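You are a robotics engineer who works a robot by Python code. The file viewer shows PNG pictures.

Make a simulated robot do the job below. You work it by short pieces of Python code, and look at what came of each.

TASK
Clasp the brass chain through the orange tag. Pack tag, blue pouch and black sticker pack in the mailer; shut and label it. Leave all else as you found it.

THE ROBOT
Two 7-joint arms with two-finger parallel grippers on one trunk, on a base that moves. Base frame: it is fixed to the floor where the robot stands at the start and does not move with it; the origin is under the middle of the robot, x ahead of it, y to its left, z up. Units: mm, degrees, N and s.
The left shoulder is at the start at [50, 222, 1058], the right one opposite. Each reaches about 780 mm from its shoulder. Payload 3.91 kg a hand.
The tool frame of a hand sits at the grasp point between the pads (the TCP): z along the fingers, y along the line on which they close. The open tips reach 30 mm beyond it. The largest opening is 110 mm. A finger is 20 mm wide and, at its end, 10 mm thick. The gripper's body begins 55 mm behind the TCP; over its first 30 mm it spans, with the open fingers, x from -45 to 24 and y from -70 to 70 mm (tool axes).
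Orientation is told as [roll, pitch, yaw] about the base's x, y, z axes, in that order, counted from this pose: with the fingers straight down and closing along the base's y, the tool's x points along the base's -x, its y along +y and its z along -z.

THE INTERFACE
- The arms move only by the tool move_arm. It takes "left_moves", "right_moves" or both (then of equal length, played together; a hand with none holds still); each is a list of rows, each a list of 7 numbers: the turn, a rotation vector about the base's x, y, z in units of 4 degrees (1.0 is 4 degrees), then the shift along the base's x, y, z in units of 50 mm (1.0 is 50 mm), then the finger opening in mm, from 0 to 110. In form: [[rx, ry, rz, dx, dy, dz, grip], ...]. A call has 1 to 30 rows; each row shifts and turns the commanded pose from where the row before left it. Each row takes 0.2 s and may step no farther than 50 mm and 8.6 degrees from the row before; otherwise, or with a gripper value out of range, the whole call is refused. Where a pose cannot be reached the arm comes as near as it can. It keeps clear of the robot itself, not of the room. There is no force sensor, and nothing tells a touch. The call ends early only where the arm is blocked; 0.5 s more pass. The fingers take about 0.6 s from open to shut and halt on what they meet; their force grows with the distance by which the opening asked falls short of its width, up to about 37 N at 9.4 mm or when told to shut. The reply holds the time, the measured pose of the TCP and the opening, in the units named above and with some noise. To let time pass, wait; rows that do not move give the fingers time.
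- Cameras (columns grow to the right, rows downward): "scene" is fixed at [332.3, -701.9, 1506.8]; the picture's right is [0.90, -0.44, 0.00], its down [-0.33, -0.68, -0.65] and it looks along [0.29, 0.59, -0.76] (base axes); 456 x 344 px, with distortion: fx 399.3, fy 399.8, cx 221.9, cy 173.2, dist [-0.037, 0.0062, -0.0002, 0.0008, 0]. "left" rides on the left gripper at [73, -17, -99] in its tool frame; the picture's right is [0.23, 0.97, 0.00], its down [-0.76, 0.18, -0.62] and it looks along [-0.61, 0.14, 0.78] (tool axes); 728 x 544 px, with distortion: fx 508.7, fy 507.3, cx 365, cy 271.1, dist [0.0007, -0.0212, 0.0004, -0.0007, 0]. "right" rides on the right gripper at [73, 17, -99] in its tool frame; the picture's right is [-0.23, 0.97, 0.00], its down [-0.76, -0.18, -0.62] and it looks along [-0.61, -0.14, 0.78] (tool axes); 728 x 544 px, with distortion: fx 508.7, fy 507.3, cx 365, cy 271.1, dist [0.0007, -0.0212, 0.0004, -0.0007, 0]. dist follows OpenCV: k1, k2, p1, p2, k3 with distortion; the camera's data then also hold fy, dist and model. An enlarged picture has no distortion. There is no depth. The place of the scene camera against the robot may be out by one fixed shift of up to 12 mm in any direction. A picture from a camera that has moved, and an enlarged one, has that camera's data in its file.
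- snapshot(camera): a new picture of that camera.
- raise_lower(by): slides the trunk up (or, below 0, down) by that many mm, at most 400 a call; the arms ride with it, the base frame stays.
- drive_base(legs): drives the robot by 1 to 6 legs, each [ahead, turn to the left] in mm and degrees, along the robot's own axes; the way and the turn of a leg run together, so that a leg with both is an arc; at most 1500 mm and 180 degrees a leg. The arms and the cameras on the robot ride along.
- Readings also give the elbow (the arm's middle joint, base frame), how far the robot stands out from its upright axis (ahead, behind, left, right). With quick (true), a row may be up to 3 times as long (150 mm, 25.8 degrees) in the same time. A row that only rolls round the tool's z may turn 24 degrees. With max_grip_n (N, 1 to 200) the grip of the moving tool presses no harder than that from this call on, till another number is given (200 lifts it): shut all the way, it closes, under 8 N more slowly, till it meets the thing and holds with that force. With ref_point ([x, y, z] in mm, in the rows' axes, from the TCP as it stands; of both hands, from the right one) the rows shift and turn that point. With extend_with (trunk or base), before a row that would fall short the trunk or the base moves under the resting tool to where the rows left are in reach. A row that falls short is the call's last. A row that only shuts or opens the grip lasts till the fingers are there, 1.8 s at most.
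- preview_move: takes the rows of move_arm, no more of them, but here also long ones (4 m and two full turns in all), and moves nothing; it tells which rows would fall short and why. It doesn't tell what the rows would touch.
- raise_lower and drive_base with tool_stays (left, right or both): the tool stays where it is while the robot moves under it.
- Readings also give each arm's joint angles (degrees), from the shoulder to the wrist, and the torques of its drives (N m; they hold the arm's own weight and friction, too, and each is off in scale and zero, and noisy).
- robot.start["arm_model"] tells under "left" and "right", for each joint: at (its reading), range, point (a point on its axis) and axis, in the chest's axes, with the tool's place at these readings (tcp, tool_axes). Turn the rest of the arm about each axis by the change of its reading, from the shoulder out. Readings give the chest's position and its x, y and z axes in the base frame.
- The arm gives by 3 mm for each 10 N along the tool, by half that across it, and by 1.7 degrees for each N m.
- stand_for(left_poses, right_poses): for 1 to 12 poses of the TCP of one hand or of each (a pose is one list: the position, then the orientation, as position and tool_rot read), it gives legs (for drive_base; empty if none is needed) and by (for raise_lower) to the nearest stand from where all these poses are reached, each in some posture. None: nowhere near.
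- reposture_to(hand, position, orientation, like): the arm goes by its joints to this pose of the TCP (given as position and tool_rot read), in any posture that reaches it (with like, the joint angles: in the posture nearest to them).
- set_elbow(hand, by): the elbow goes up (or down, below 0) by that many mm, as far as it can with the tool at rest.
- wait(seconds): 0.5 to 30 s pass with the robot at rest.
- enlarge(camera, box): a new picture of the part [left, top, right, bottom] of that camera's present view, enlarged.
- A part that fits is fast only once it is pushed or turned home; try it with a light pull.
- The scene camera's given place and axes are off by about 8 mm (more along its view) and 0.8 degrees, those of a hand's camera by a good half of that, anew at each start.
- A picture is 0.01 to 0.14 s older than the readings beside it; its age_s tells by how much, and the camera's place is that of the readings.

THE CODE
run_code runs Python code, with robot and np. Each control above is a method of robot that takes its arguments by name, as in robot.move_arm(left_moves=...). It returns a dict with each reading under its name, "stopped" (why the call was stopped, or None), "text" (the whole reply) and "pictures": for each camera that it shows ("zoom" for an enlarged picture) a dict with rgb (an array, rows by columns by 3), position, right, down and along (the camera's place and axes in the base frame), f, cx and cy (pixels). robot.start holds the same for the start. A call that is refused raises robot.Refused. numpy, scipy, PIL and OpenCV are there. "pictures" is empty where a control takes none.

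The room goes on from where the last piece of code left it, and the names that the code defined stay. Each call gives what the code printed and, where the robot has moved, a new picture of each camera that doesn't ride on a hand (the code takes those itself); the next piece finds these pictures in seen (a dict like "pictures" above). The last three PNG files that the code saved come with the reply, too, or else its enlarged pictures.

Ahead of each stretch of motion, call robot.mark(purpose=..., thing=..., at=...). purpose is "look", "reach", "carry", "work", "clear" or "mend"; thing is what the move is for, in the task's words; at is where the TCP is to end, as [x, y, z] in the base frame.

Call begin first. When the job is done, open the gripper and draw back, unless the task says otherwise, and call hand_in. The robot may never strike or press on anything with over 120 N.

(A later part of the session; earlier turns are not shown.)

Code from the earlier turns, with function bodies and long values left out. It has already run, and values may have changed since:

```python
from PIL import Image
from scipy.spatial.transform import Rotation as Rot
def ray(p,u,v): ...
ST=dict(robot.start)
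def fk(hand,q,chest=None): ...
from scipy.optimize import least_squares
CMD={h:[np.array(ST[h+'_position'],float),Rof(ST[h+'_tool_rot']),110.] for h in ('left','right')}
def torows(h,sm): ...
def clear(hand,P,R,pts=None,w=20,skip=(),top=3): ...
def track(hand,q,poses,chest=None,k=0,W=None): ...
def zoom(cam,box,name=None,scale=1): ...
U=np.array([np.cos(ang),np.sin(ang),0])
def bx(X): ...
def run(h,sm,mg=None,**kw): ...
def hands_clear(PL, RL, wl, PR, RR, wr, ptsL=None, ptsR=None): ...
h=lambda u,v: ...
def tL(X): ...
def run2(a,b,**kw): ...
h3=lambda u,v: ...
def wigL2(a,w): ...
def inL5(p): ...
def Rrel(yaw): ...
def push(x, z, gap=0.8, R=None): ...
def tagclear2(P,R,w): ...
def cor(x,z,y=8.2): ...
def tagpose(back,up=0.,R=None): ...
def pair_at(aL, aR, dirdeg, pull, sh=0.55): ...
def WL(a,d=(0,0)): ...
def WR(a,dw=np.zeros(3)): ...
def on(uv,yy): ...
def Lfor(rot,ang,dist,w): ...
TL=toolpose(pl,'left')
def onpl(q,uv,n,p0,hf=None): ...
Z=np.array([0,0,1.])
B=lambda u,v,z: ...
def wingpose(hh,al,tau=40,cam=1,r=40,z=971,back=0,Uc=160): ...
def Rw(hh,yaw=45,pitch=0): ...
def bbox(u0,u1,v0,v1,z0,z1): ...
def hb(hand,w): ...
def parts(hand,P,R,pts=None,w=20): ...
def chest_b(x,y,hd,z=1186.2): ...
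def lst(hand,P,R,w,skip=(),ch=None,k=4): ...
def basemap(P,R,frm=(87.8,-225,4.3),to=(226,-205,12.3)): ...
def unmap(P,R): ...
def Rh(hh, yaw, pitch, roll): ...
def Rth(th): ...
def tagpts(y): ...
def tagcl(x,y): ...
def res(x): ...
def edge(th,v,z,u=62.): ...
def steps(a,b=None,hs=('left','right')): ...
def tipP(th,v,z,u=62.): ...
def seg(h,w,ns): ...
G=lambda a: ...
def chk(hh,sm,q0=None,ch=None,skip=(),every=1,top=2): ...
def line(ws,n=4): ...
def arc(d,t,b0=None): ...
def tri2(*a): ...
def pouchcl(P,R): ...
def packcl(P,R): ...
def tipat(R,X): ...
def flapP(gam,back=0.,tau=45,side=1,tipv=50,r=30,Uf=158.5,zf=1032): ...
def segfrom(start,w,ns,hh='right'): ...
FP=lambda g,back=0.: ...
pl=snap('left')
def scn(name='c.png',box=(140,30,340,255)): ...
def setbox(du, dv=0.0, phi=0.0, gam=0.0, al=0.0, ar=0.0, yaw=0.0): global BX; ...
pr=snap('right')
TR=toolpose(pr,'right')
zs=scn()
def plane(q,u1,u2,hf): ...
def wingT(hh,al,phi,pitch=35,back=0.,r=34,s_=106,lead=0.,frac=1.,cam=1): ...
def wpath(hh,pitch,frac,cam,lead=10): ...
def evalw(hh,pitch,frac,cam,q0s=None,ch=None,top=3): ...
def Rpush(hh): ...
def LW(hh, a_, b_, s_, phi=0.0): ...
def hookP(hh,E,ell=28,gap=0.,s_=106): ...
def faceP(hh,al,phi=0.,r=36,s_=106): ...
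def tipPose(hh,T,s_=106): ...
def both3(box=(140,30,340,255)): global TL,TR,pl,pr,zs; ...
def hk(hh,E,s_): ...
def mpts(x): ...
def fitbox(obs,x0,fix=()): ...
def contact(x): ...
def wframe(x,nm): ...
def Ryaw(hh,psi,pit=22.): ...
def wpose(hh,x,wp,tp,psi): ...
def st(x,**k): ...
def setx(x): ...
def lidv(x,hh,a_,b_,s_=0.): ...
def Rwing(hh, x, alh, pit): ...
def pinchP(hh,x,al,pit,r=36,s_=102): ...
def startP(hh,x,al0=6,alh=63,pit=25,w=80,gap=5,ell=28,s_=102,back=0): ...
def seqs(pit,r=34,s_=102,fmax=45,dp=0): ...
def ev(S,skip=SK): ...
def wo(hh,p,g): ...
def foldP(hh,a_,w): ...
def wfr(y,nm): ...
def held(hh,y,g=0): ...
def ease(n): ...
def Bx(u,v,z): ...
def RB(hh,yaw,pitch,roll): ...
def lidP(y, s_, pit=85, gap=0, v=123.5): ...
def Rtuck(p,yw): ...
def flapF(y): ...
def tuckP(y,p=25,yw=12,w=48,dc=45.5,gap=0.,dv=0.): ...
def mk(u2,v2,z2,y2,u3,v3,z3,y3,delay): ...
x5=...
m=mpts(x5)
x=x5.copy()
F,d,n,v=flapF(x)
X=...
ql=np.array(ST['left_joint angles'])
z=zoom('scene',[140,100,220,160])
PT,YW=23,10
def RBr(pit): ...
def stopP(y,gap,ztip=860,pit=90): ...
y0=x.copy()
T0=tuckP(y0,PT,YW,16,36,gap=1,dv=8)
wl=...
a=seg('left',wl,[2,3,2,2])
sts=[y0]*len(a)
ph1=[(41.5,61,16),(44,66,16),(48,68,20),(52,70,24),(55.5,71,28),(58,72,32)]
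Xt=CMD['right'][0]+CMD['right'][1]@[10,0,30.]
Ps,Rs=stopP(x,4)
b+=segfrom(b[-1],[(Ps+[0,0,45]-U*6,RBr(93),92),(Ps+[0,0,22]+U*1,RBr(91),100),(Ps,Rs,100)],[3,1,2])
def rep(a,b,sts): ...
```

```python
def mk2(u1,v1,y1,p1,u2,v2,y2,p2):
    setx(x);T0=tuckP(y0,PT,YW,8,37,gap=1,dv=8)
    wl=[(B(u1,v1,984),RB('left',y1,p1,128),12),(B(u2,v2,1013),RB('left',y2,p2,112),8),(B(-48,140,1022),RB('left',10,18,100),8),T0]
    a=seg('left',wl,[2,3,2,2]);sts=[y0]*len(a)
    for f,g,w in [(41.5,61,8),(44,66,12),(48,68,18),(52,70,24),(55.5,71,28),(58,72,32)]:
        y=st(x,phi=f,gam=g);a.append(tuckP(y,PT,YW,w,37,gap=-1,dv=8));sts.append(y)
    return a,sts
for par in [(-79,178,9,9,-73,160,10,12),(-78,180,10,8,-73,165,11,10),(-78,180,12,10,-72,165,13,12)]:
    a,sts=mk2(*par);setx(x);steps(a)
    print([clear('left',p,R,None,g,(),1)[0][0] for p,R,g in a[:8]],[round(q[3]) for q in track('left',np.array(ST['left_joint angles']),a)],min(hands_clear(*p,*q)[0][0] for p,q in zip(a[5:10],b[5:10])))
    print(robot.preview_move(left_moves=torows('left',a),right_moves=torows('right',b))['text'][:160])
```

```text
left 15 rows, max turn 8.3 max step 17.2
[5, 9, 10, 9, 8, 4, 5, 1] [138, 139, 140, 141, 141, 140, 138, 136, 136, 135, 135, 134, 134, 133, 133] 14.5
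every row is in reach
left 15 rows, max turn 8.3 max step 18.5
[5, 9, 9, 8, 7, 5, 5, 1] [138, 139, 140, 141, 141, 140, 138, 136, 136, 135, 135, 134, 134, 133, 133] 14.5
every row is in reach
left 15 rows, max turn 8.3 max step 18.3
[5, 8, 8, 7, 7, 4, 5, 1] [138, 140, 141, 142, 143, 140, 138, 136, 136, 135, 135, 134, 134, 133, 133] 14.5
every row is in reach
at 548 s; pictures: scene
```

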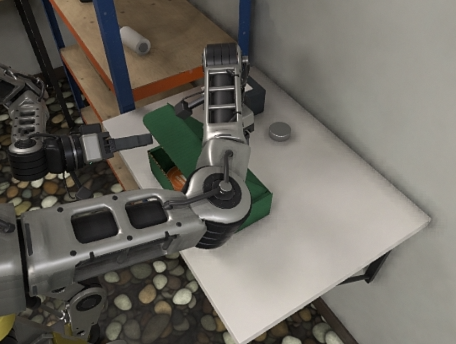

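```python
a,sts=mk2(-79,178,9,9,-74,160,10,12);a=[(p+Z*(3 if 4<=i<=6 else 0),R,g) for i,(p,R,g) in enumerate(a)]
b2=b[:10]+segfrom(b[9],[(Ps+[0,0,32]+U*1,RBr(92),100)],[5]);steps(a,b2)
t=robot.preview_move(left_moves=torows('left',a),right_moves=torows('right',b2))['text'];print(t)
print([clear('right',*b2[i][:2],None,b2[i][2],(),1)[0] for i in range(10,15) if setx(sts[i]) is None]);setx(x)
if 'every row' in t:
    robot.mark(purpose='work',thing='mailer lid',at=[float(v) for v in a[-1][0]])
    run2(a,b2);both3()
```

```text
left 15 rows, max turn 8.3 max step 17.5
right 15 rows, max turn 3.1 max step 7.9
every row is in reach
[(5, 'tipA', 'lid'), (9, 'tipA', 'lid'), (13, 'tipA', 'lid'), (15, 'tipA', 'lid'), (16, 'tipA', 'lid')]
t 551.7
left p [ 445.5 -183.   969.6] err [1.1 0.2 2.2] rerr [-0.2  0.2 -0.1] w 32.1 q [18.0, 18.2, -70.4, 133.6, -36.4, -89.6, 151.7] elb [214.1, 79.6, 914.0]
right p [ 641.2 -170.4  921.9] err [ 2.8  0.7 -0.1] rerr [-0.2 -0.1 -0. ] w 99.7 q [75.5, -6.3, -73.5, 38.9, 68.2, -91.4, 40.4] elb [437.6, -369.7, 1121.4]
L [-47.3 134.8 969.9] [-48.1 134.2 967.4] R [148.2 126.4 920.9] [146.1 126.3 922. ]
at 552 s; pictures: scene, a.png, b.png, c.png
```

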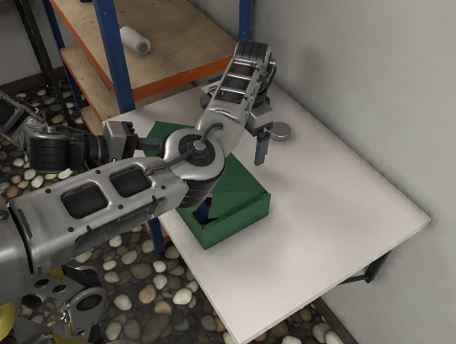

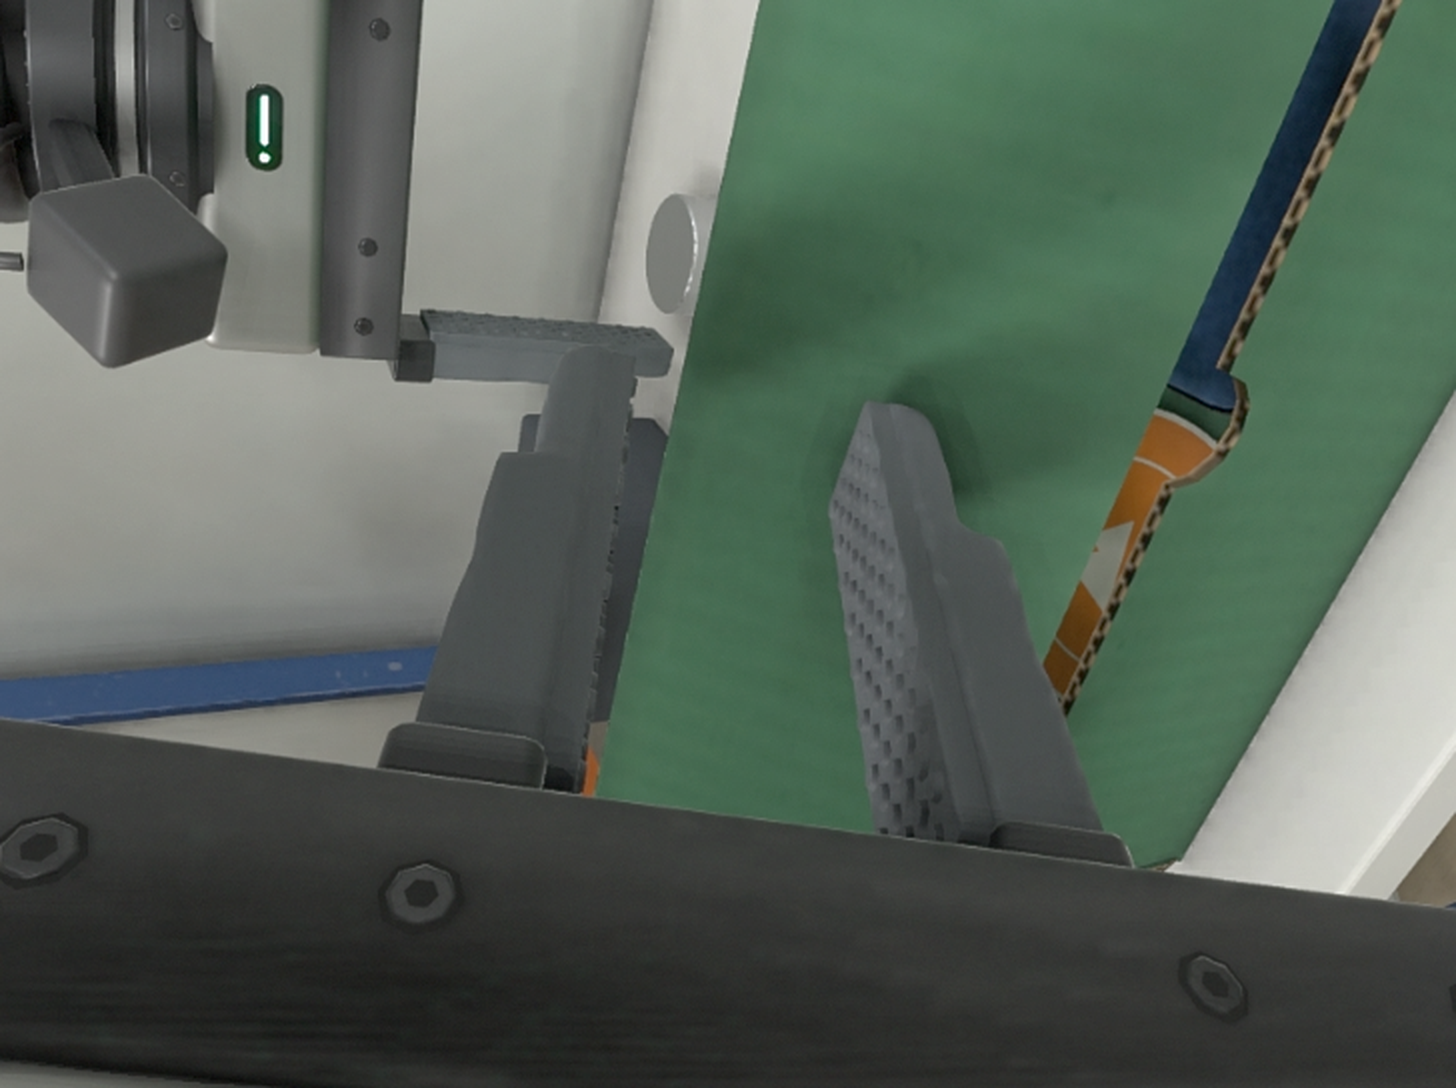

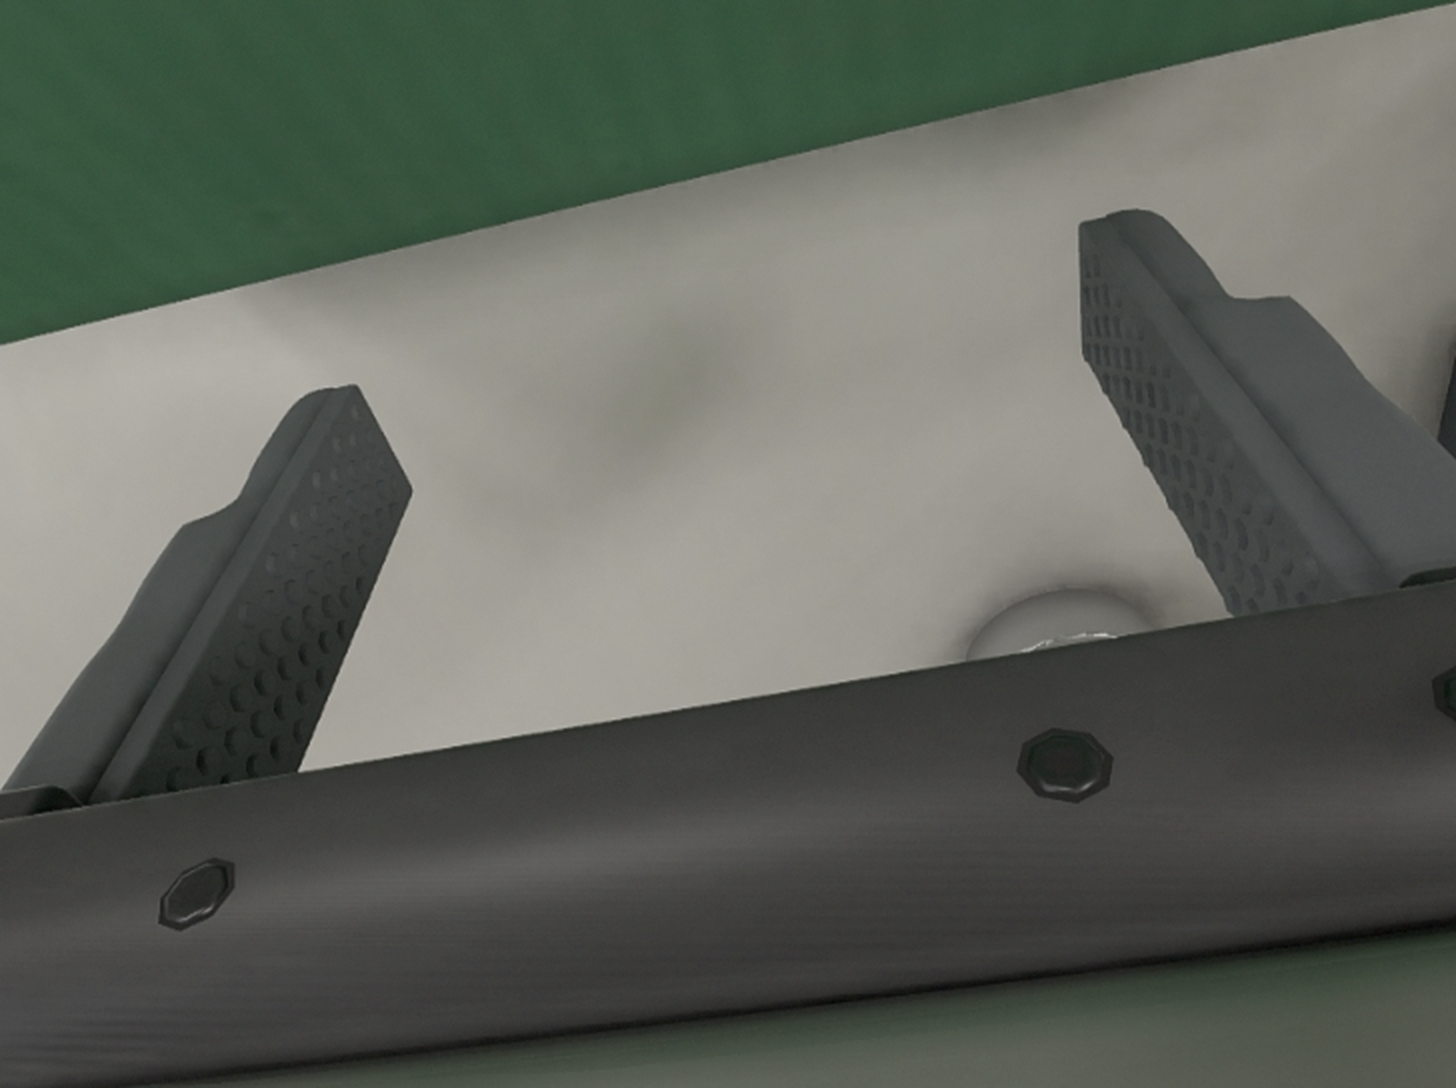

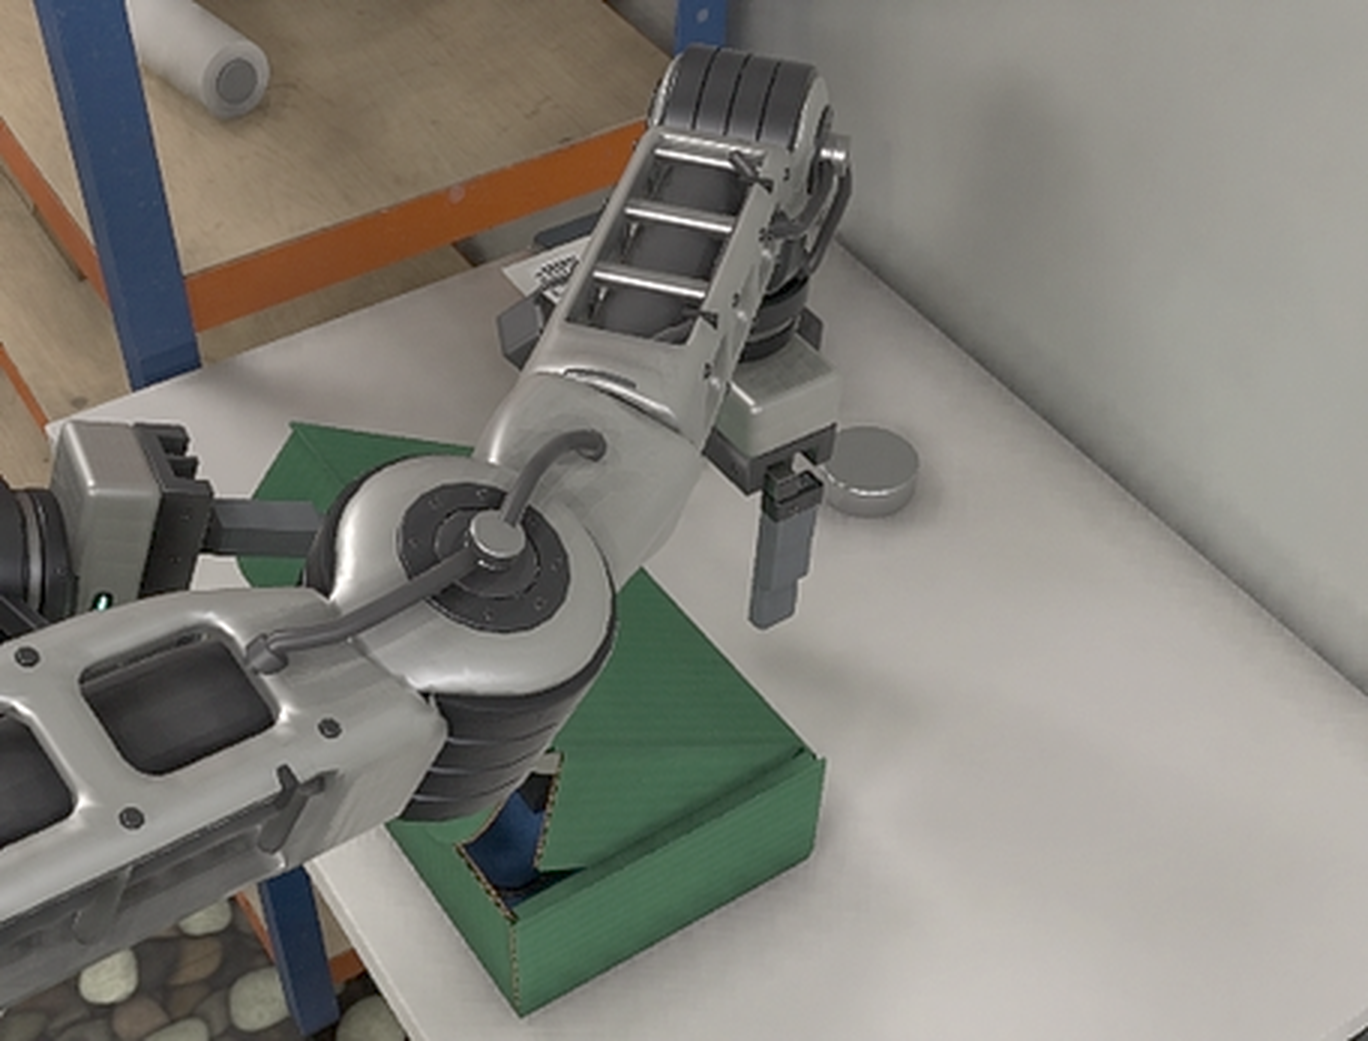

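```python
def mlines(y):
    setx(y);v=BX['Rz'][:,1];RF=BX['RF'];RL_=BX['RL']
    nb=RF[:,0]+RL_[:,0];nb/=np.linalg.norm(nb)
    return dict(crease=(BX['F']+nb*1.5,v),tip=(BX['F']+RF[:,2]*66+RF[:,0]*1.5,v),ftop=(Bx(0,123,875),v),ftopi=(Bx(3,123,875),v),fbot=(Bx(0,123,800),v),hinge=(BX['H']+BX['Rz']@[1.1,0,1.1],v))
def fit2(obs,lines,x0,fix=(),wl=1.):
    rays=[(n,)+tuple(ray(q,*hf(*u))) for q,hf,d in obs for n,u in d.items()]
    lr=[(n,)+tuple(ray(q,*hf(*u))) for q,hf,d in lines for n,us in d.items() for u in us]
    def f(y):
        m=mpts(y);L=mlines(y);o1=[np.cross(m[n]-o,d/np.linalg.norm(d)) for n,o,d in rays];o2=[]
        for n,o,d in lr:
            c=np.cross(d,L[n][1]);o2.append((L[n][0]-o)@c/np.linalg.norm(c)*wl)
        return np.r_[np.concatenate(o1) if o1 else [],o2,[(y[i]-x0[i])*(1 if i in fix else .01) for i in range(7)]]
    s=least_squares(f,x0);print('du dv yaw phi gam aL aR',s.x.round(1))
    print({n:round(float(np.linalg.norm(s.fun[3*i:3*i+3])),1) for i,(n,o,d) in enumerate(rays)},[(n,round(float(s.fun[3*len(rays)+i]/wl),1)) for i,(n,o,d) in enumerate(lr)]);return s.x
x6=fit2([(zs,h3,dict(FR=(513,921),FRb=(521,1017),BR=(823,760),BRb=(810,857),fL=(293,425),wtR=(537,868),ctR=(560,757)))],
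 [(pl,h,dict(crease=[(760,0),(597,795)],tip=[(1333,0),(1043,668)],ftop=[(1398,5),(1068,710)],fbot=[(1456,390),(1185,865)])),(pr,h,dict(hinge=[(0,345),(1456,3)]))],st(x,phi=57,gam=72),fix=(5,6))
def rel(y):
    F,d,n,v=flapF(y);w=ST['left_width']
    for nm,c in (('upper pad edge',[0,-w/2,30]),('lower pad edge',[0,w/2,30]),('lower corner',[0,w/2+9,28.5])):
        X=TL[0]+TL[1]@np.array(c)-F;print(nm,'d',round(X@d,1),'n',round(X@n,1),'v',round(X@v,1))
    O=Bx(0,0,0);print('flap tip u,z',((F+d*66-O)@BX['Rz']).round(1),'crease',((F-O)@BX['Rz']).round(1))
    for s_ in(1,-1): print('right finger face',((TR[0]+TR[1]@[10,s_*(ST['right_width']/2+5),30]-O)@BX['Rz']).round(1))
rel(x6)
```

```text
du dv yaw phi gam aL aR [-31.2  -1.1   1.1  57.3  82.4  89.   89.1]
{'FR': 1.5, 'FRb': 1.7, 'BR': 0.8, 'BRb': 0.8, 'fL': 2.0, 'wtR': 0.3, 'ctR': 3.9} [('crease', -1.6), ('crease', -1.2), ('tip', -0.3), ('tip', 0.2), ('ftop', -0.5), ('ftop', -0.7), ('fbot', -1.5), ('fbot', -0.2), ('hinge', 1.4), ('hinge', 1.6)]
upper pad edge d -5.3 n 16.8 v 7.4
lower pad edge d 25.4 n 7.4 v 7.3
lower corner d 34.4 n 6.1 v 7.6
flap tip u,z [-13.3 123.5 907.8] crease [ 29.3 123.5 958.1]
right finger face [170.6 178.7 891.1]
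right finger face [171.1  69.  891.3]
at 552 s; pictures: none, as the robot has not moved
```

```python
def lowgap(y,T,w):
    F,d,n,v=flapF(y);c=np.array([0,w/2+5.5,25.])
    pts=[np.array([sx*9.5,w/2,30.]) for sx in(1,-1)]+[c+np.array([sx*8,5.3*np.sin(a_),5*np.cos(a_)]) for sx in(1,-1) for a_ in np.radians(np.arange(0,91,15))]
    X=np.array([T[0]+T[1]@q-F for q in pts]);i=np.argmin(X@n);return X[i]@n-1.5,X[i]@d
def fit3(obs,lines,x0,fix=(5,6),touch=True):
    rays=[(n,)+tuple(ray(q,*hf(*u))) for q,hf,d in obs for n,u in d.items()]
    lr=[(n,)+tuple(ray(q,*hf(*u))) for q,hf,d in lines for n,us in d.items() for u in us]
    def f(y):
        m=mpts(y);L=mlines(y);o1=[.6*np.cross(m[n]-o,d/np.linalg.norm(d)) for n,o,d in rays];o2=[]
        for n,o,d in lr:
            c=np.cross(d,L[n][1]);o2.append((L[n][0]-o)@c/np.linalg.norm(c))
        return np.r_[np.concatenate(o1) if o1 else [],o2,[(y[i]-x0[i])*(1 if i in fix else .01) for i in range(7)],2*lowgap(y,TL,ST['left_width'])[0]*touch]
    s=least_squares(f,x0);print('du dv yaw phi gam aL aR',s.x.round(1),'gap,d',np.round(lowgap(s.x,TL,ST['left_width']),1))
    print({n:round(float(np.linalg.norm(s.fun[3*i:3*i+3])/.6),1) for i,(n,o,d) in enumerate(rays)},[(n,round(float(s.fun[3*len(rays)+i]),1)) for i,(n,o,d) in enumerate(lr)]);return s.x
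x6=fit3([(zs,h3,dict(FR=(513,921),FRb=(521,1017),BR=(823,760),BRb=(810,857),fL=(293,425),wtR=(537,868),ctR=(560,757)))],
 [(pl,h,dict(crease=[(760,0),(597,795)],tip=[(1333,0),(1043,668)],ftop=[(1398,5),(1068,710)],fbot=[(1456,390),(1185,865)])),(pr,h,dict(hinge=[(0,345),(1456,3)]))],x6)
rel(x6)
setx(x6)
for uv in ((1230,368),(1248,405),(1225,455),(1170,488)):
    X=onpl(pl,uv,BX['Rz'][:,0],Bx(0,0,0),h);print(((X-Bx(0,0,0))@BX['Rz']).round(1))
z=zoom('scene',[192,182,240,226]);Image.fromarray(G(z['rgb'])).resize((z['rgb'].shape[1]*3,z['rgb'].shape[0]*3),Image.LANCZOS).save('a.png');zf=z
```

```text
du dv yaw phi gam aL aR [-31.2  -1.2   1.1  57.   78.3  89.   89. ] gap,d [ 0.  33.9]
{'FR': 1.6, 'FRb': 1.7, 'BR': 0.7, 'BRb': 0.8, 'fL': 2.0, 'wtR': 0.6, 'ctR': 4.5} [('crease', -0.8), ('crease', -0.4), ('tip', -0.4), ('tip', 0.1), ('ftop', -0.5), ('ftop', -0.8), ('fbot', -1.6), ('fbot', -0.3), ('hinge', 1.3), ('hinge', 1.5)]
upper pad edge d -3.3 n 16.9 v 7.5
lower pad edge d 26.6 n 5.2 v 7.5
lower corner d 35.5 n 3.3 v 7.7
flap tip u,z [-16.6 123.5 911.8] crease [ 29.8 123.5 958.8]
right finger face [170.7 178.8 891.1]
right finger face [171.1  69.1 891.3]
[  0.  110.7 876.1]
[  0.  117.1 866.8]
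[  0.  126.9 866.5]
[ -0.  133.5 877.1]
at 552 s; pictures: a.png
```

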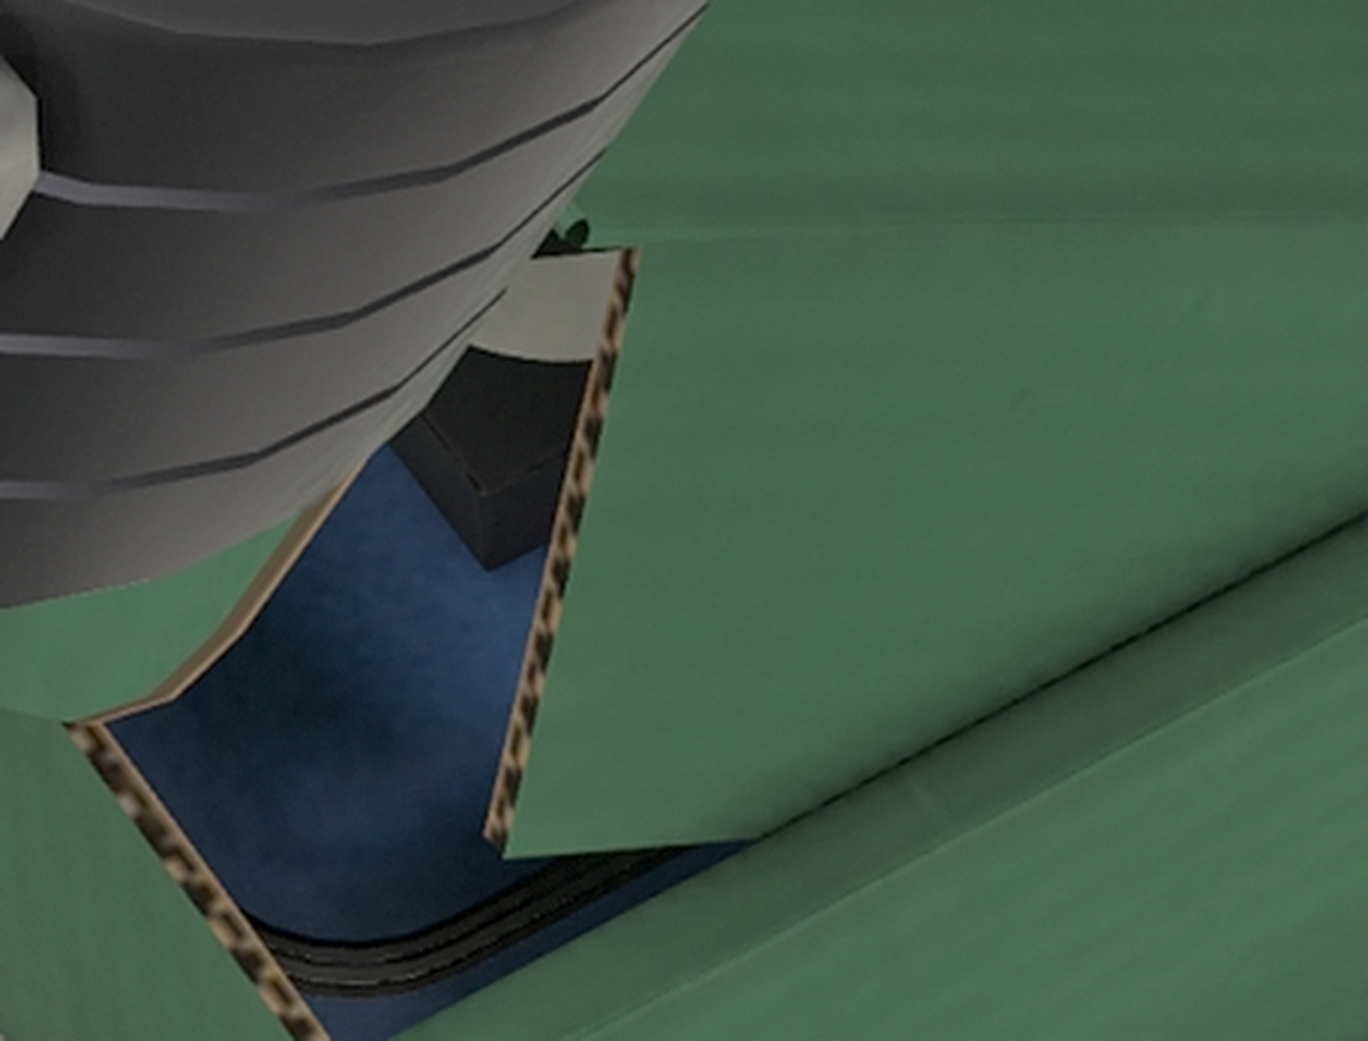

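```python
x=x6.copy();OFL=np.array([-1.,0,0])*0+CMD['left'][0]-TL[0];print(OFL)
def tk(y,w,dc,gap=0.,p=PT):
    P,R,w=tuckP(y,p,YW,w,dc,gap=gap,dv=7);return (P+OFL,R,w)
print((tk(x,32,33.5)[0]-CMD['left'][0]).round(1))
plan=[(-31,57,78,32),(-29,57,78.5,32),(-25,57,80,38),(-22,57.5,84,38),(-20.5,58,90,38),(-20,59,96,38),(-19.5,60,102,38),(-19,60.5,105,38)]
sts=[st(x,du=d_,phi=f,gam=g) for d_,f,g,w in plan]
a=[tk(y,p_[3],33.5+i*.2,gap=-.2*i) for i,(y,p_) in enumerate(zip(sts,plan))];a[0]=tuple(CMD['left'])
setx(x);Pb=CMD['right'][0]-Z*32-U*1
b=seg('right',[(Pb,RBr(91),100)],[3]);b+=[b[-1]]*(len(a)-3);steps(a,b)
t=rep(a,b,sts)
if 'every row' in t:
    robot.mark(purpose='work',thing='mailer front flap',at=[float(v) for v in a[-1][0]])
    run2(a,b);both3()
```

```text
[-0.8 -0.7 -2.5]
[ 0.  -1.4 -0.1]
left 8 rows, max turn 0.2 max step 5.9
right 8 rows, max turn 0.3 max step 10.7
0 [-48. 134. 967.] [ 18.  18. -71. 133. -37. -89. 152.] [ 74.  -6. -74.  40.  68. -90.  41.] (-1, 'tipA', 'flap') (10, 'tipA', 'lid') (49.6, 'ltipB', 'rcam') 0.0 0.0
1 [-46. 133. 967.] [ 18.  18. -70. 133. -36. -89. 152.] [ 73.  -6. -74.  39.  67. -89.  41.] (-1, 'tipA', 'flap') (6, 'tipA', 'back') (44.8, 'ltipB', 'rcam') 0.0 0.0
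2 [-40. 133. 969.] [ 19.  18. -70. 132. -35. -89. 152.] [ 72.  -6. -75.  39.  67. -87.  41.] (-1, 'tipA', 'flap') (2, 'finA', 'lid') (37.3, 'ltipB', 'rcam') 0.0 0.0
3 [-36. 133. 965.] [ 19.  18. -69. 131. -35. -88. 152.] [ 72.  -6. -75.  39.  67. -87.  41.] (-1, 'tipA', 'flap') (-1, 'tipA', 'back') (33.4, 'ltipB', 'rcam') 0.0 0.0
4 [-33. 133. 961.] [ 19.  19. -69. 131. -35. -87. 153.] [ 72.  -6. -75.  39.  67. -87.  41.] (-1, 'tipA', 'flap') (-1, 'finA', 'lid') (29.7, 'ltipB', 'rcam') 0.0 0.0
5 [-30. 133. 956.] [ 19.  19. -69. 130. -35. -85. 154.] [ 72.  -6. -75.  39.  67. -87.  41.] (-1, 'tipA', 'flap') (-1, 'finA', 'lid') (27.3, 'ltipB', 'rcam') 0.0 0.0
6 [-28. 133. 951.] [ 19.  19. -69. 129. -35. -85. 154.] [ 72.  -6. -75.  39.  67. -87.  41.] (-1, 'tipA', 'flap') (-1, 'finA', 'lid') (25.4, 'ltipB', 'rcam') 0.0 0.0
7 [-27. 133. 949.] [ 19.  20. -69. 128. -35. -84. 155.] [ 72.  -6. -75.  39.  67. -87.  41.] (-1, 'tipA', 'flap') (-1, 'finA', 'lid') (24.4, 'ltipB', 'rcam') 0.0 0.0
every row is in reach
t 553.6
left p [ 462.8 -183.4  951.3] err [-3.1 -1.2  2.7] rerr [0.1 0.2 0.1] w 37.7 q [18.1, 18.7, -68.8, 128.9, -35.3, -84.8, 153.6] elb [213.1, 88.1, 918.4]
right p [ 640.3 -173.6  890.1] err [ 2.9 -2.4  0.1] rerr [-0.2 -0.4  0.1] w 99.7 q [72.3, -6.2, -74.5, 38.5, 65.9, -87.4, 40.4] elb [436.2, -370.2, 1103.9]
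L [-28.1 131.2 951.5] [-26.6 132.9 948.6] R [148.5 124.5 888.6] [145.1 126.3 890. ]
at 554 s; pictures: scene, a.png, b.png, c.png
```

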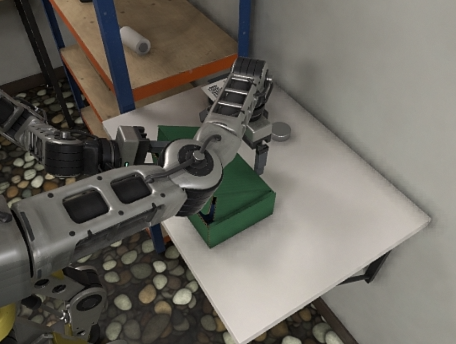

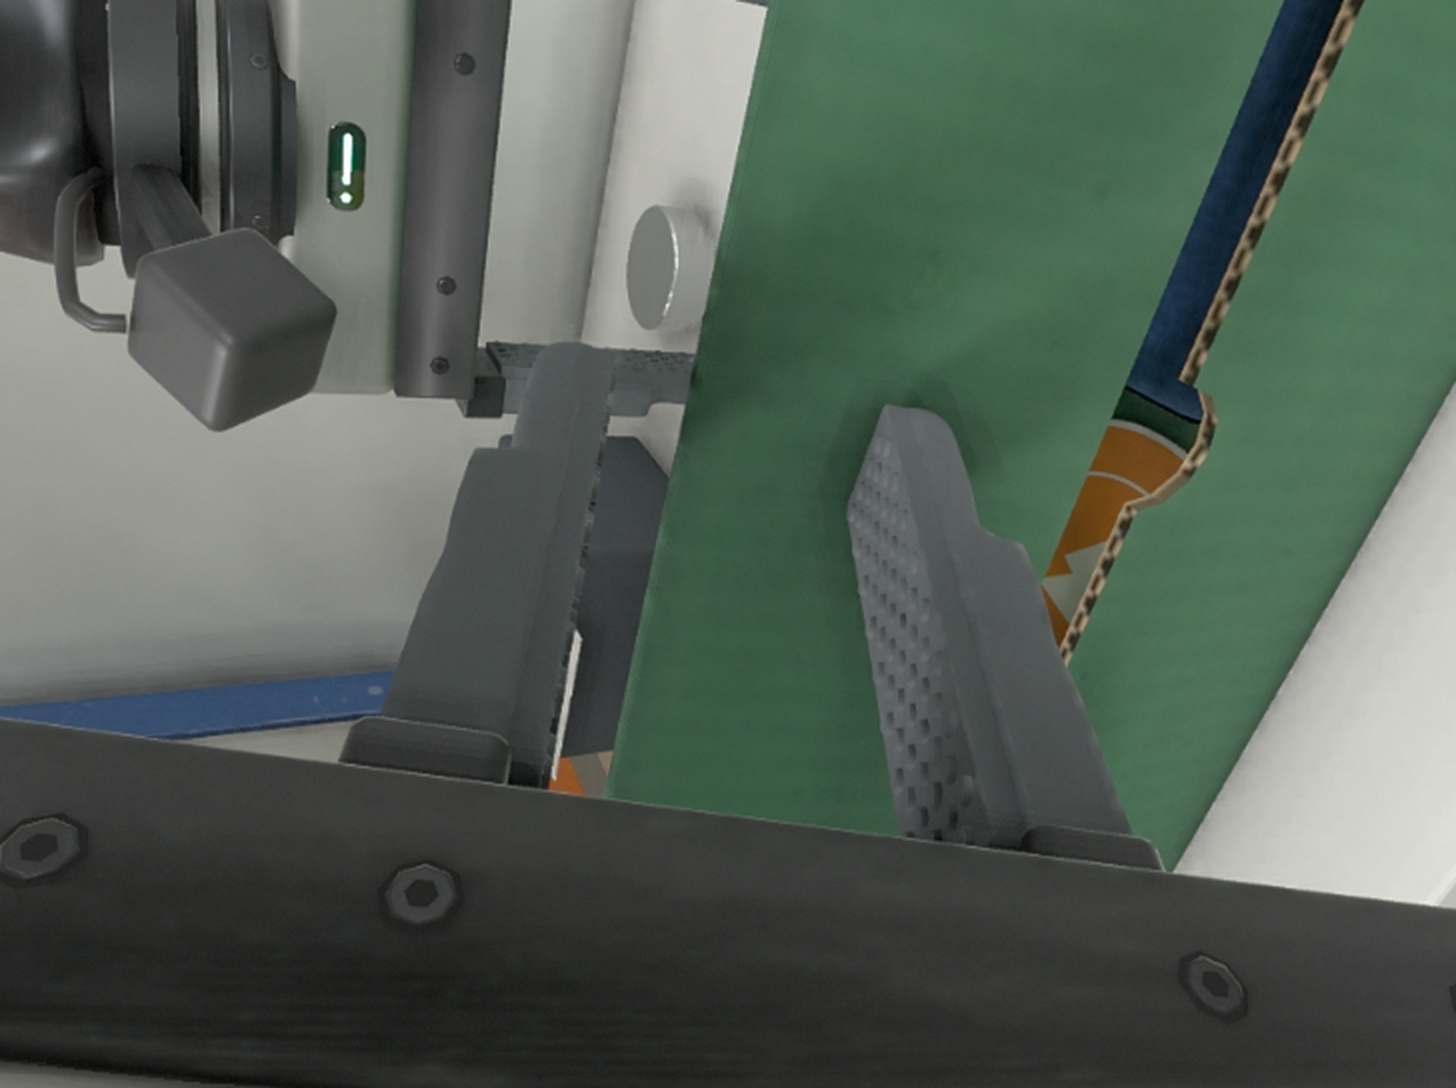

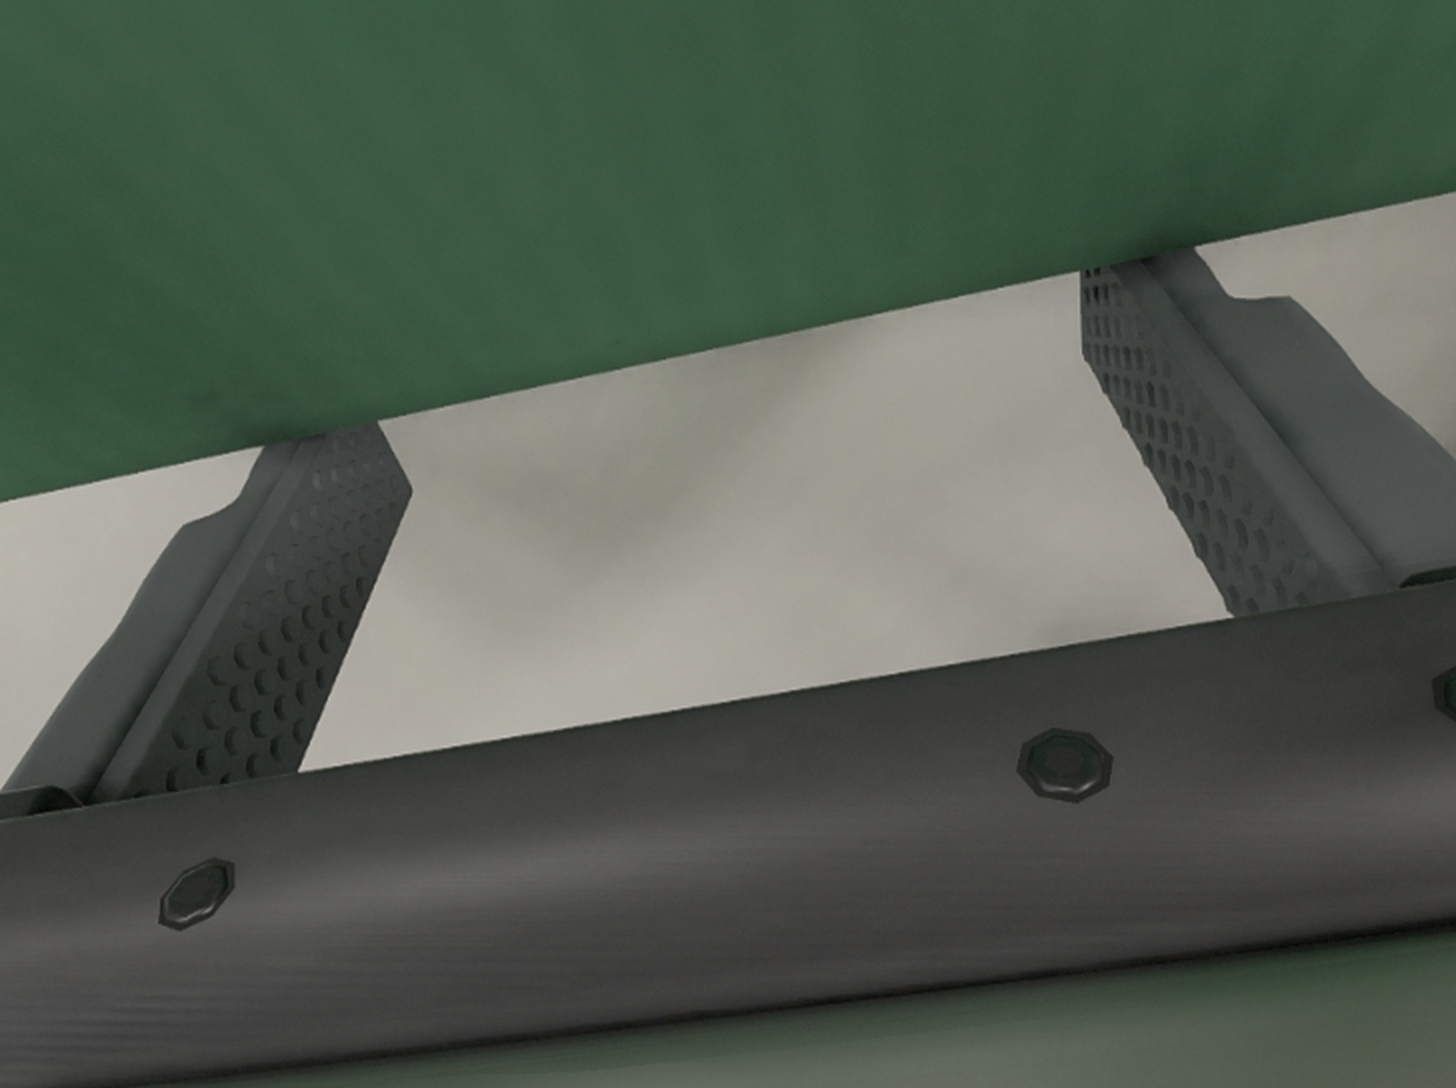

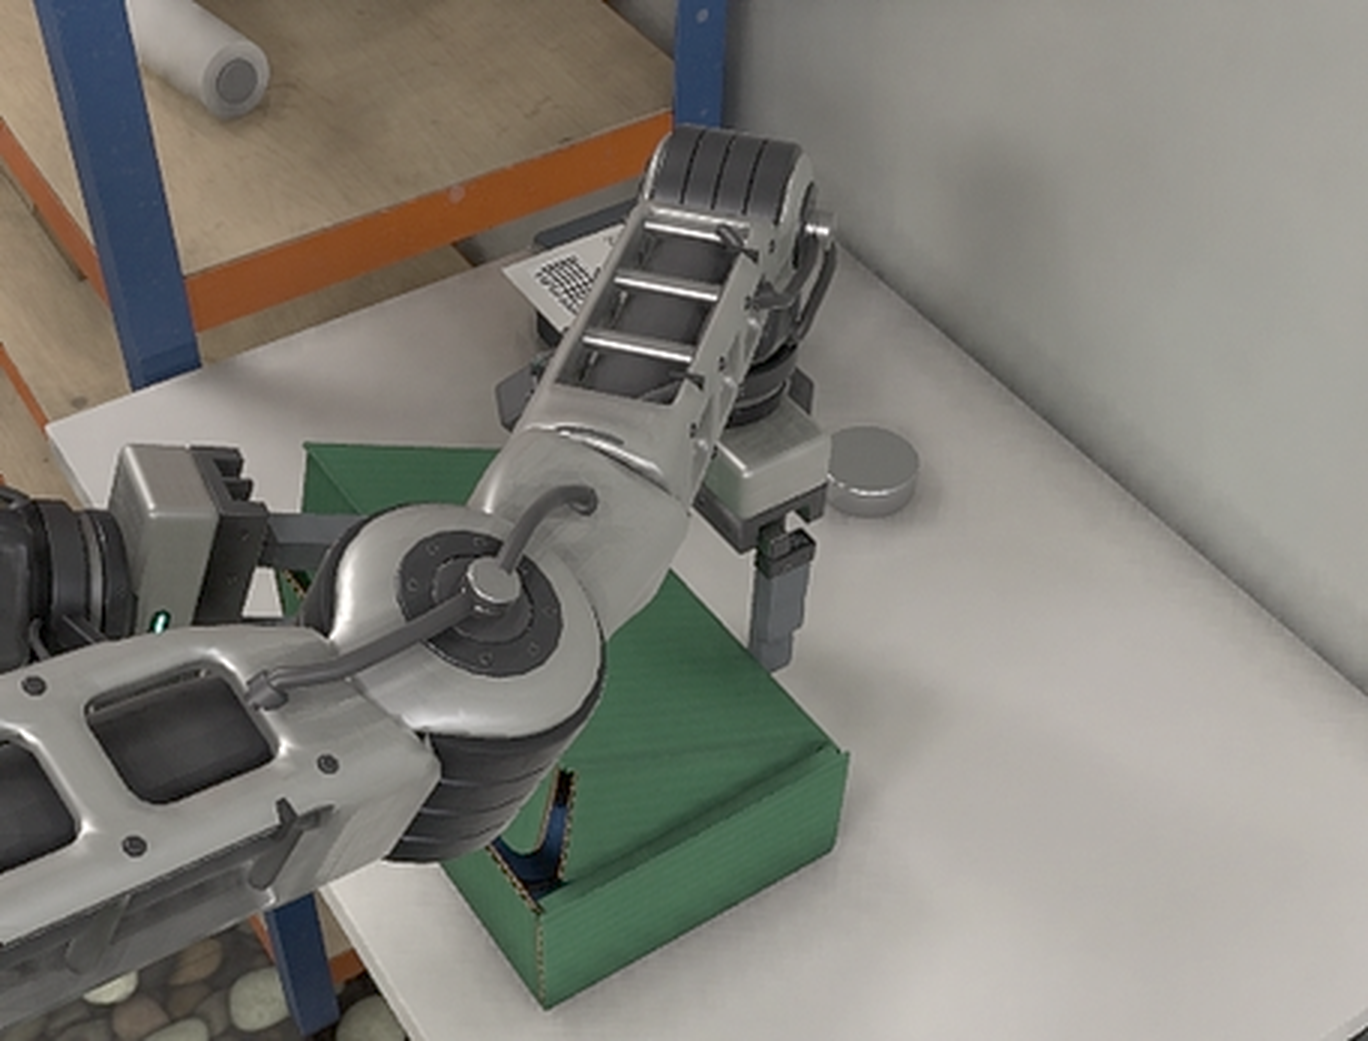

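```python
x7=fit3([(zs,h3,dict(FR=(539,912),FRb=(545,1009),BR=(848,754),BRb=(834,850),fL=(305,444),ctR=(571,773)))],
 [(pl,h,dict(crease=[(768,0),(607,797)],tip=[(1280,0),(1043,580)],ftop=[(1362,5),(1070,658)],fbot=[(1456,380),(1174,870)])),(pr,h,dict(hinge=[(0,502),(1456,191)]))],st(x,du=-19,phi=60,gam=103))
rel(x7)
z=zoom('scene',[198,182,246,226]);Image.fromarray(G(z['rgb'])).resize((z['rgb'].shape[1]*3,z['rgb'].shape[0]*3),Image.LANCZOS).save('a.png');zf=z
```

```text
du dv yaw phi gam aL aR [-19.8  -3.1   1.   62.2 104.7  89.   89. ] gap,d [ 0.1 25.8]
{'FR': 1.5, 'FRb': 1.4, 'BR': 1.5, 'BRb': 1.6, 'fL': 3.2, 'ctR': 5.1} [('crease', -1.1), ('crease', -0.3), ('tip', -0.5), ('tip', 0.2), ('ftop', -0.5), ('ftop', -0.2), ('fbot', -1.8), ('fbot', -1.3), ('hinge', 1.2), ('hinge', 1.9)]
upper pad edge d -11.6 n -3.4 v 5.7
lower pad edge d 25.5 n 3.2 v 5.8
lower corner d 34.1 n 6.2 v 6.1
flap tip u,z [  7.8 123.5 882.4] crease [ 22.7 123.5 946.7]
right finger face [160.  179.2 858.5]
right finger face [160.4  69.5 858.9]
at 554 s; pictures: a.png
```

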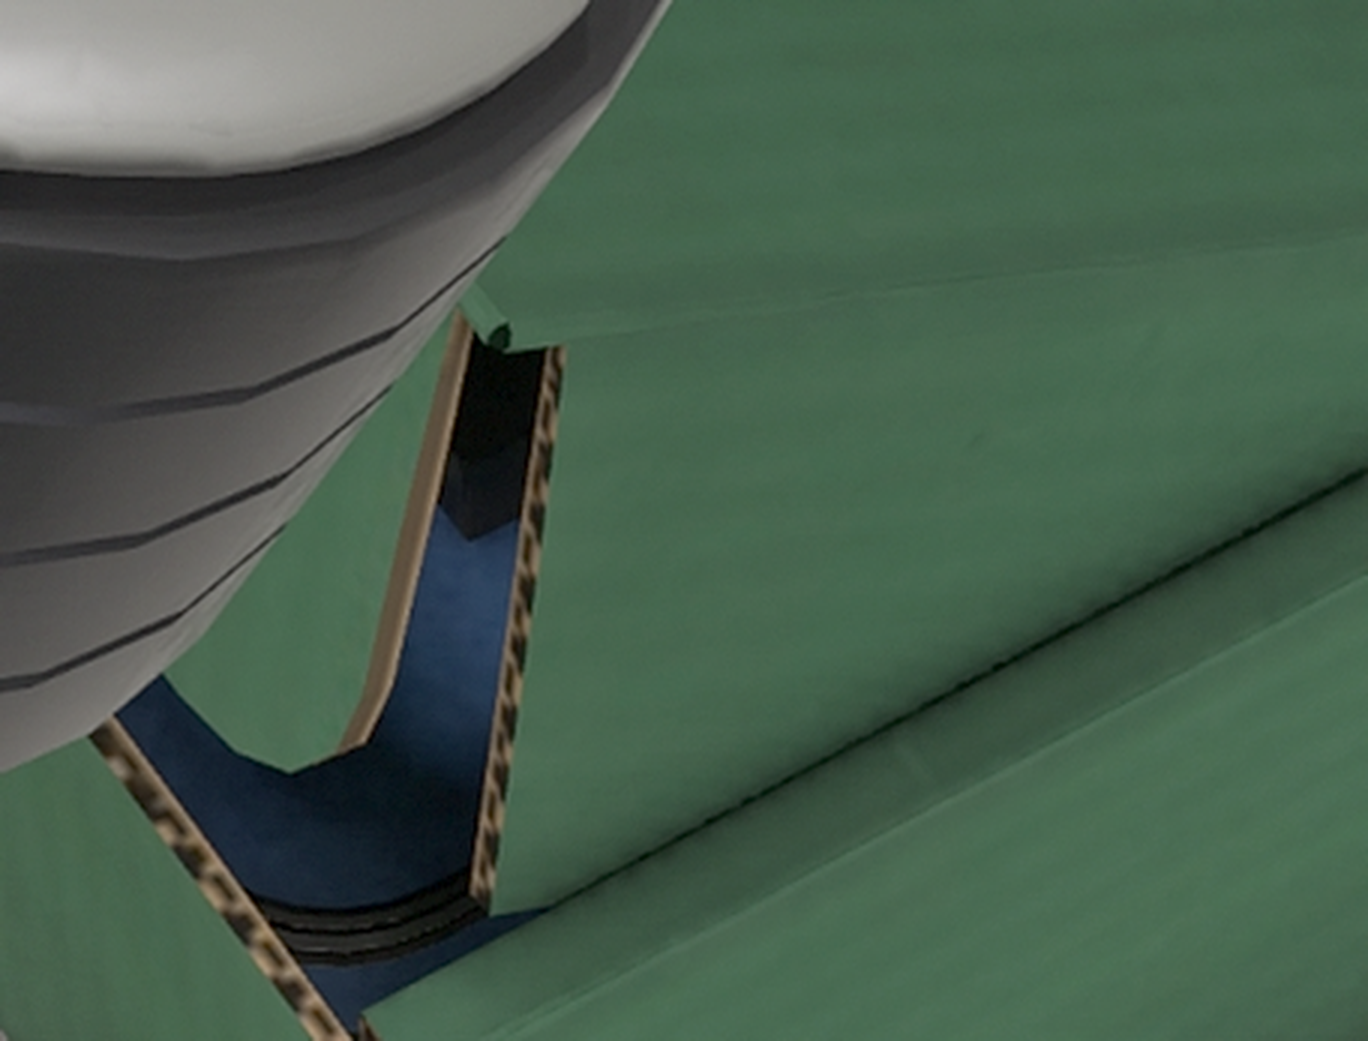

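```python
def line2(views,y):
    setx(y);O=Bx(0,0,0);Rz=BX['Rz'];A=[];c=[]
    for q,hf,uvs in views:
        for uv in uvs:
            o,d=ray(q,*hf(*uv));o=(o-O)@Rz;d=d@Rz;n=np.array([d[2],-d[0]]);n/=np.linalg.norm(n);A.append(n);c.append(n@o[[0,2]])
    s=np.linalg.lstsq(np.array(A),np.array(c),rcond=None)[0];return s.round(1),(np.array(A)@s-c).round(1)
print('tip',line2([(pl,h,[(1280,0),(1043,580)]),(zf,h3,[(160,678),(235,752)])],x7))
print('wall outer top',line2([(pl,h,[(1362,5),(1070,658)]),(zf,h3,[(90,735),(310,1040)])],x7))
print('wall inner top',line2([(pl,h,[(1342,2),(1060,652)]),(zf,h3,[(115,715),(350,1030)])],x7))
```

```text
tip (array([  4.5, 885.2]), array([ 0.3, -0.4, -0.6,  0.7]))
wall outer top (array([ -1.6, 877.8]), array([ 0.2, -0.2,  0.1, -0.1]))
wall inner top (array([  1.6, 877.1]), array([ 0.4, -0.4, -0.1,  0.1]))
at 554 s; pictures: none, as the robot has not moved
```

```python
x=x7.copy()
base_=tuckP(x,PT,YW,38,31,dv=6);OFL=CMD['left'][0]-base_[0];print(OFL.round(1))
plan=[(63.3,106,38),(65.5,106.5,38),(68,106,34),(70.5,104.5,34),(72.5,102,30),(73.5,100,30)]
sts=[st(x,phi=f,gam=g) for f,g,w in plan]
a=[]
for y,p_ in zip(sts,plan):
    P,R,w=tuckP(y,PT,YW,p_[2],31,dv=6);a.append((P+OFL,R,w))
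b=[tuple(CMD['right'])]*len(a);steps(a)
t=rep(a,b,sts)
if 'every row' in t:
    robot.mark(purpose='work',thing='mailer front flap',at=[float(v) for v in a[-1][0]])
    run('left',a);both3()
```

```text
[ 1.4  2.5 -2.2]
left 6 rows, max turn 0.1 max step 8.8
0 [-27. 133. 945.] [ 18.  20. -69. 128. -35. -83. 155.] [ 72.  -6. -74.  39.  66. -88.  41.] (-1, 'tipA', 'flap') (-1, 'finA', 'lid') (25.8, 'ltipB', 'rcam') 0.0 0.0
1 [-28. 133. 939.] [ 17.  20. -69. 127. -36. -82. 156.] [ 72.  -6. -74.  39.  66. -88.  41.] (-1, 'tipA', 'flap') (-1, 'finA', 'lid') (29.8, 'ltipB', 'rcam') 0.0 0.0
2 [-31. 133. 931.] [ 17.  20. -70. 127. -37. -81. 157.] [ 72.  -6. -74.  39.  66. -88.  41.] (-1, 'tipA', 'flap') (-1, 'finA', 'lid') (38.7, 'ltipB', 'rcam') 0.0 0.0
3 [-33. 133. 925.] [ 16.  21. -70. 126. -38. -81. 158.] [ 72.  -6. -74.  39.  66. -88.  41.] (-1, 'tipA', 'flap') (0, 'finA', 'lid') (44.7, 'ltipB', 'rcam') 0.0 0.0
4 [-35. 133. 918.] [ 15.  21. -71. 125. -39. -80. 159.] [ 72.  -6. -74.  39.  66. -88.  41.] (-1, 'tipA', 'flap') (0, 'finA', 'lid') (53.5, 'ltipB', 'rcam') 0.0 0.0
5 [-37. 133. 915.] [ 15.  21. -71. 125. -39. -80. 159.] [ 72.  -6. -74.  39.  66. -88.  41.] (-1, 'tipA', 'flap') (0, 'finA', 'lid') (56.1, 'ltipB', 'rcam') 0.0 0.0
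every row is in reach
t 555.2
left p [ 454.6 -184.9  916.2] err [-1.3 -1.5  0.9] rerr [ 0.1  0.  -0. ] w 29.4 q [9.3, 18.7, -66.0, 125.0, -41.6, -76.1, 154.3] elb [173.8, 80.7, 904.7]
L [-37.7 133.  917.1] [-36.6 132.8 915.3] R [149.1 124.2 888.4] [145.1 126.3 890. ]
at 555 s; pictures: scene, a.png, b.png, c.png
```

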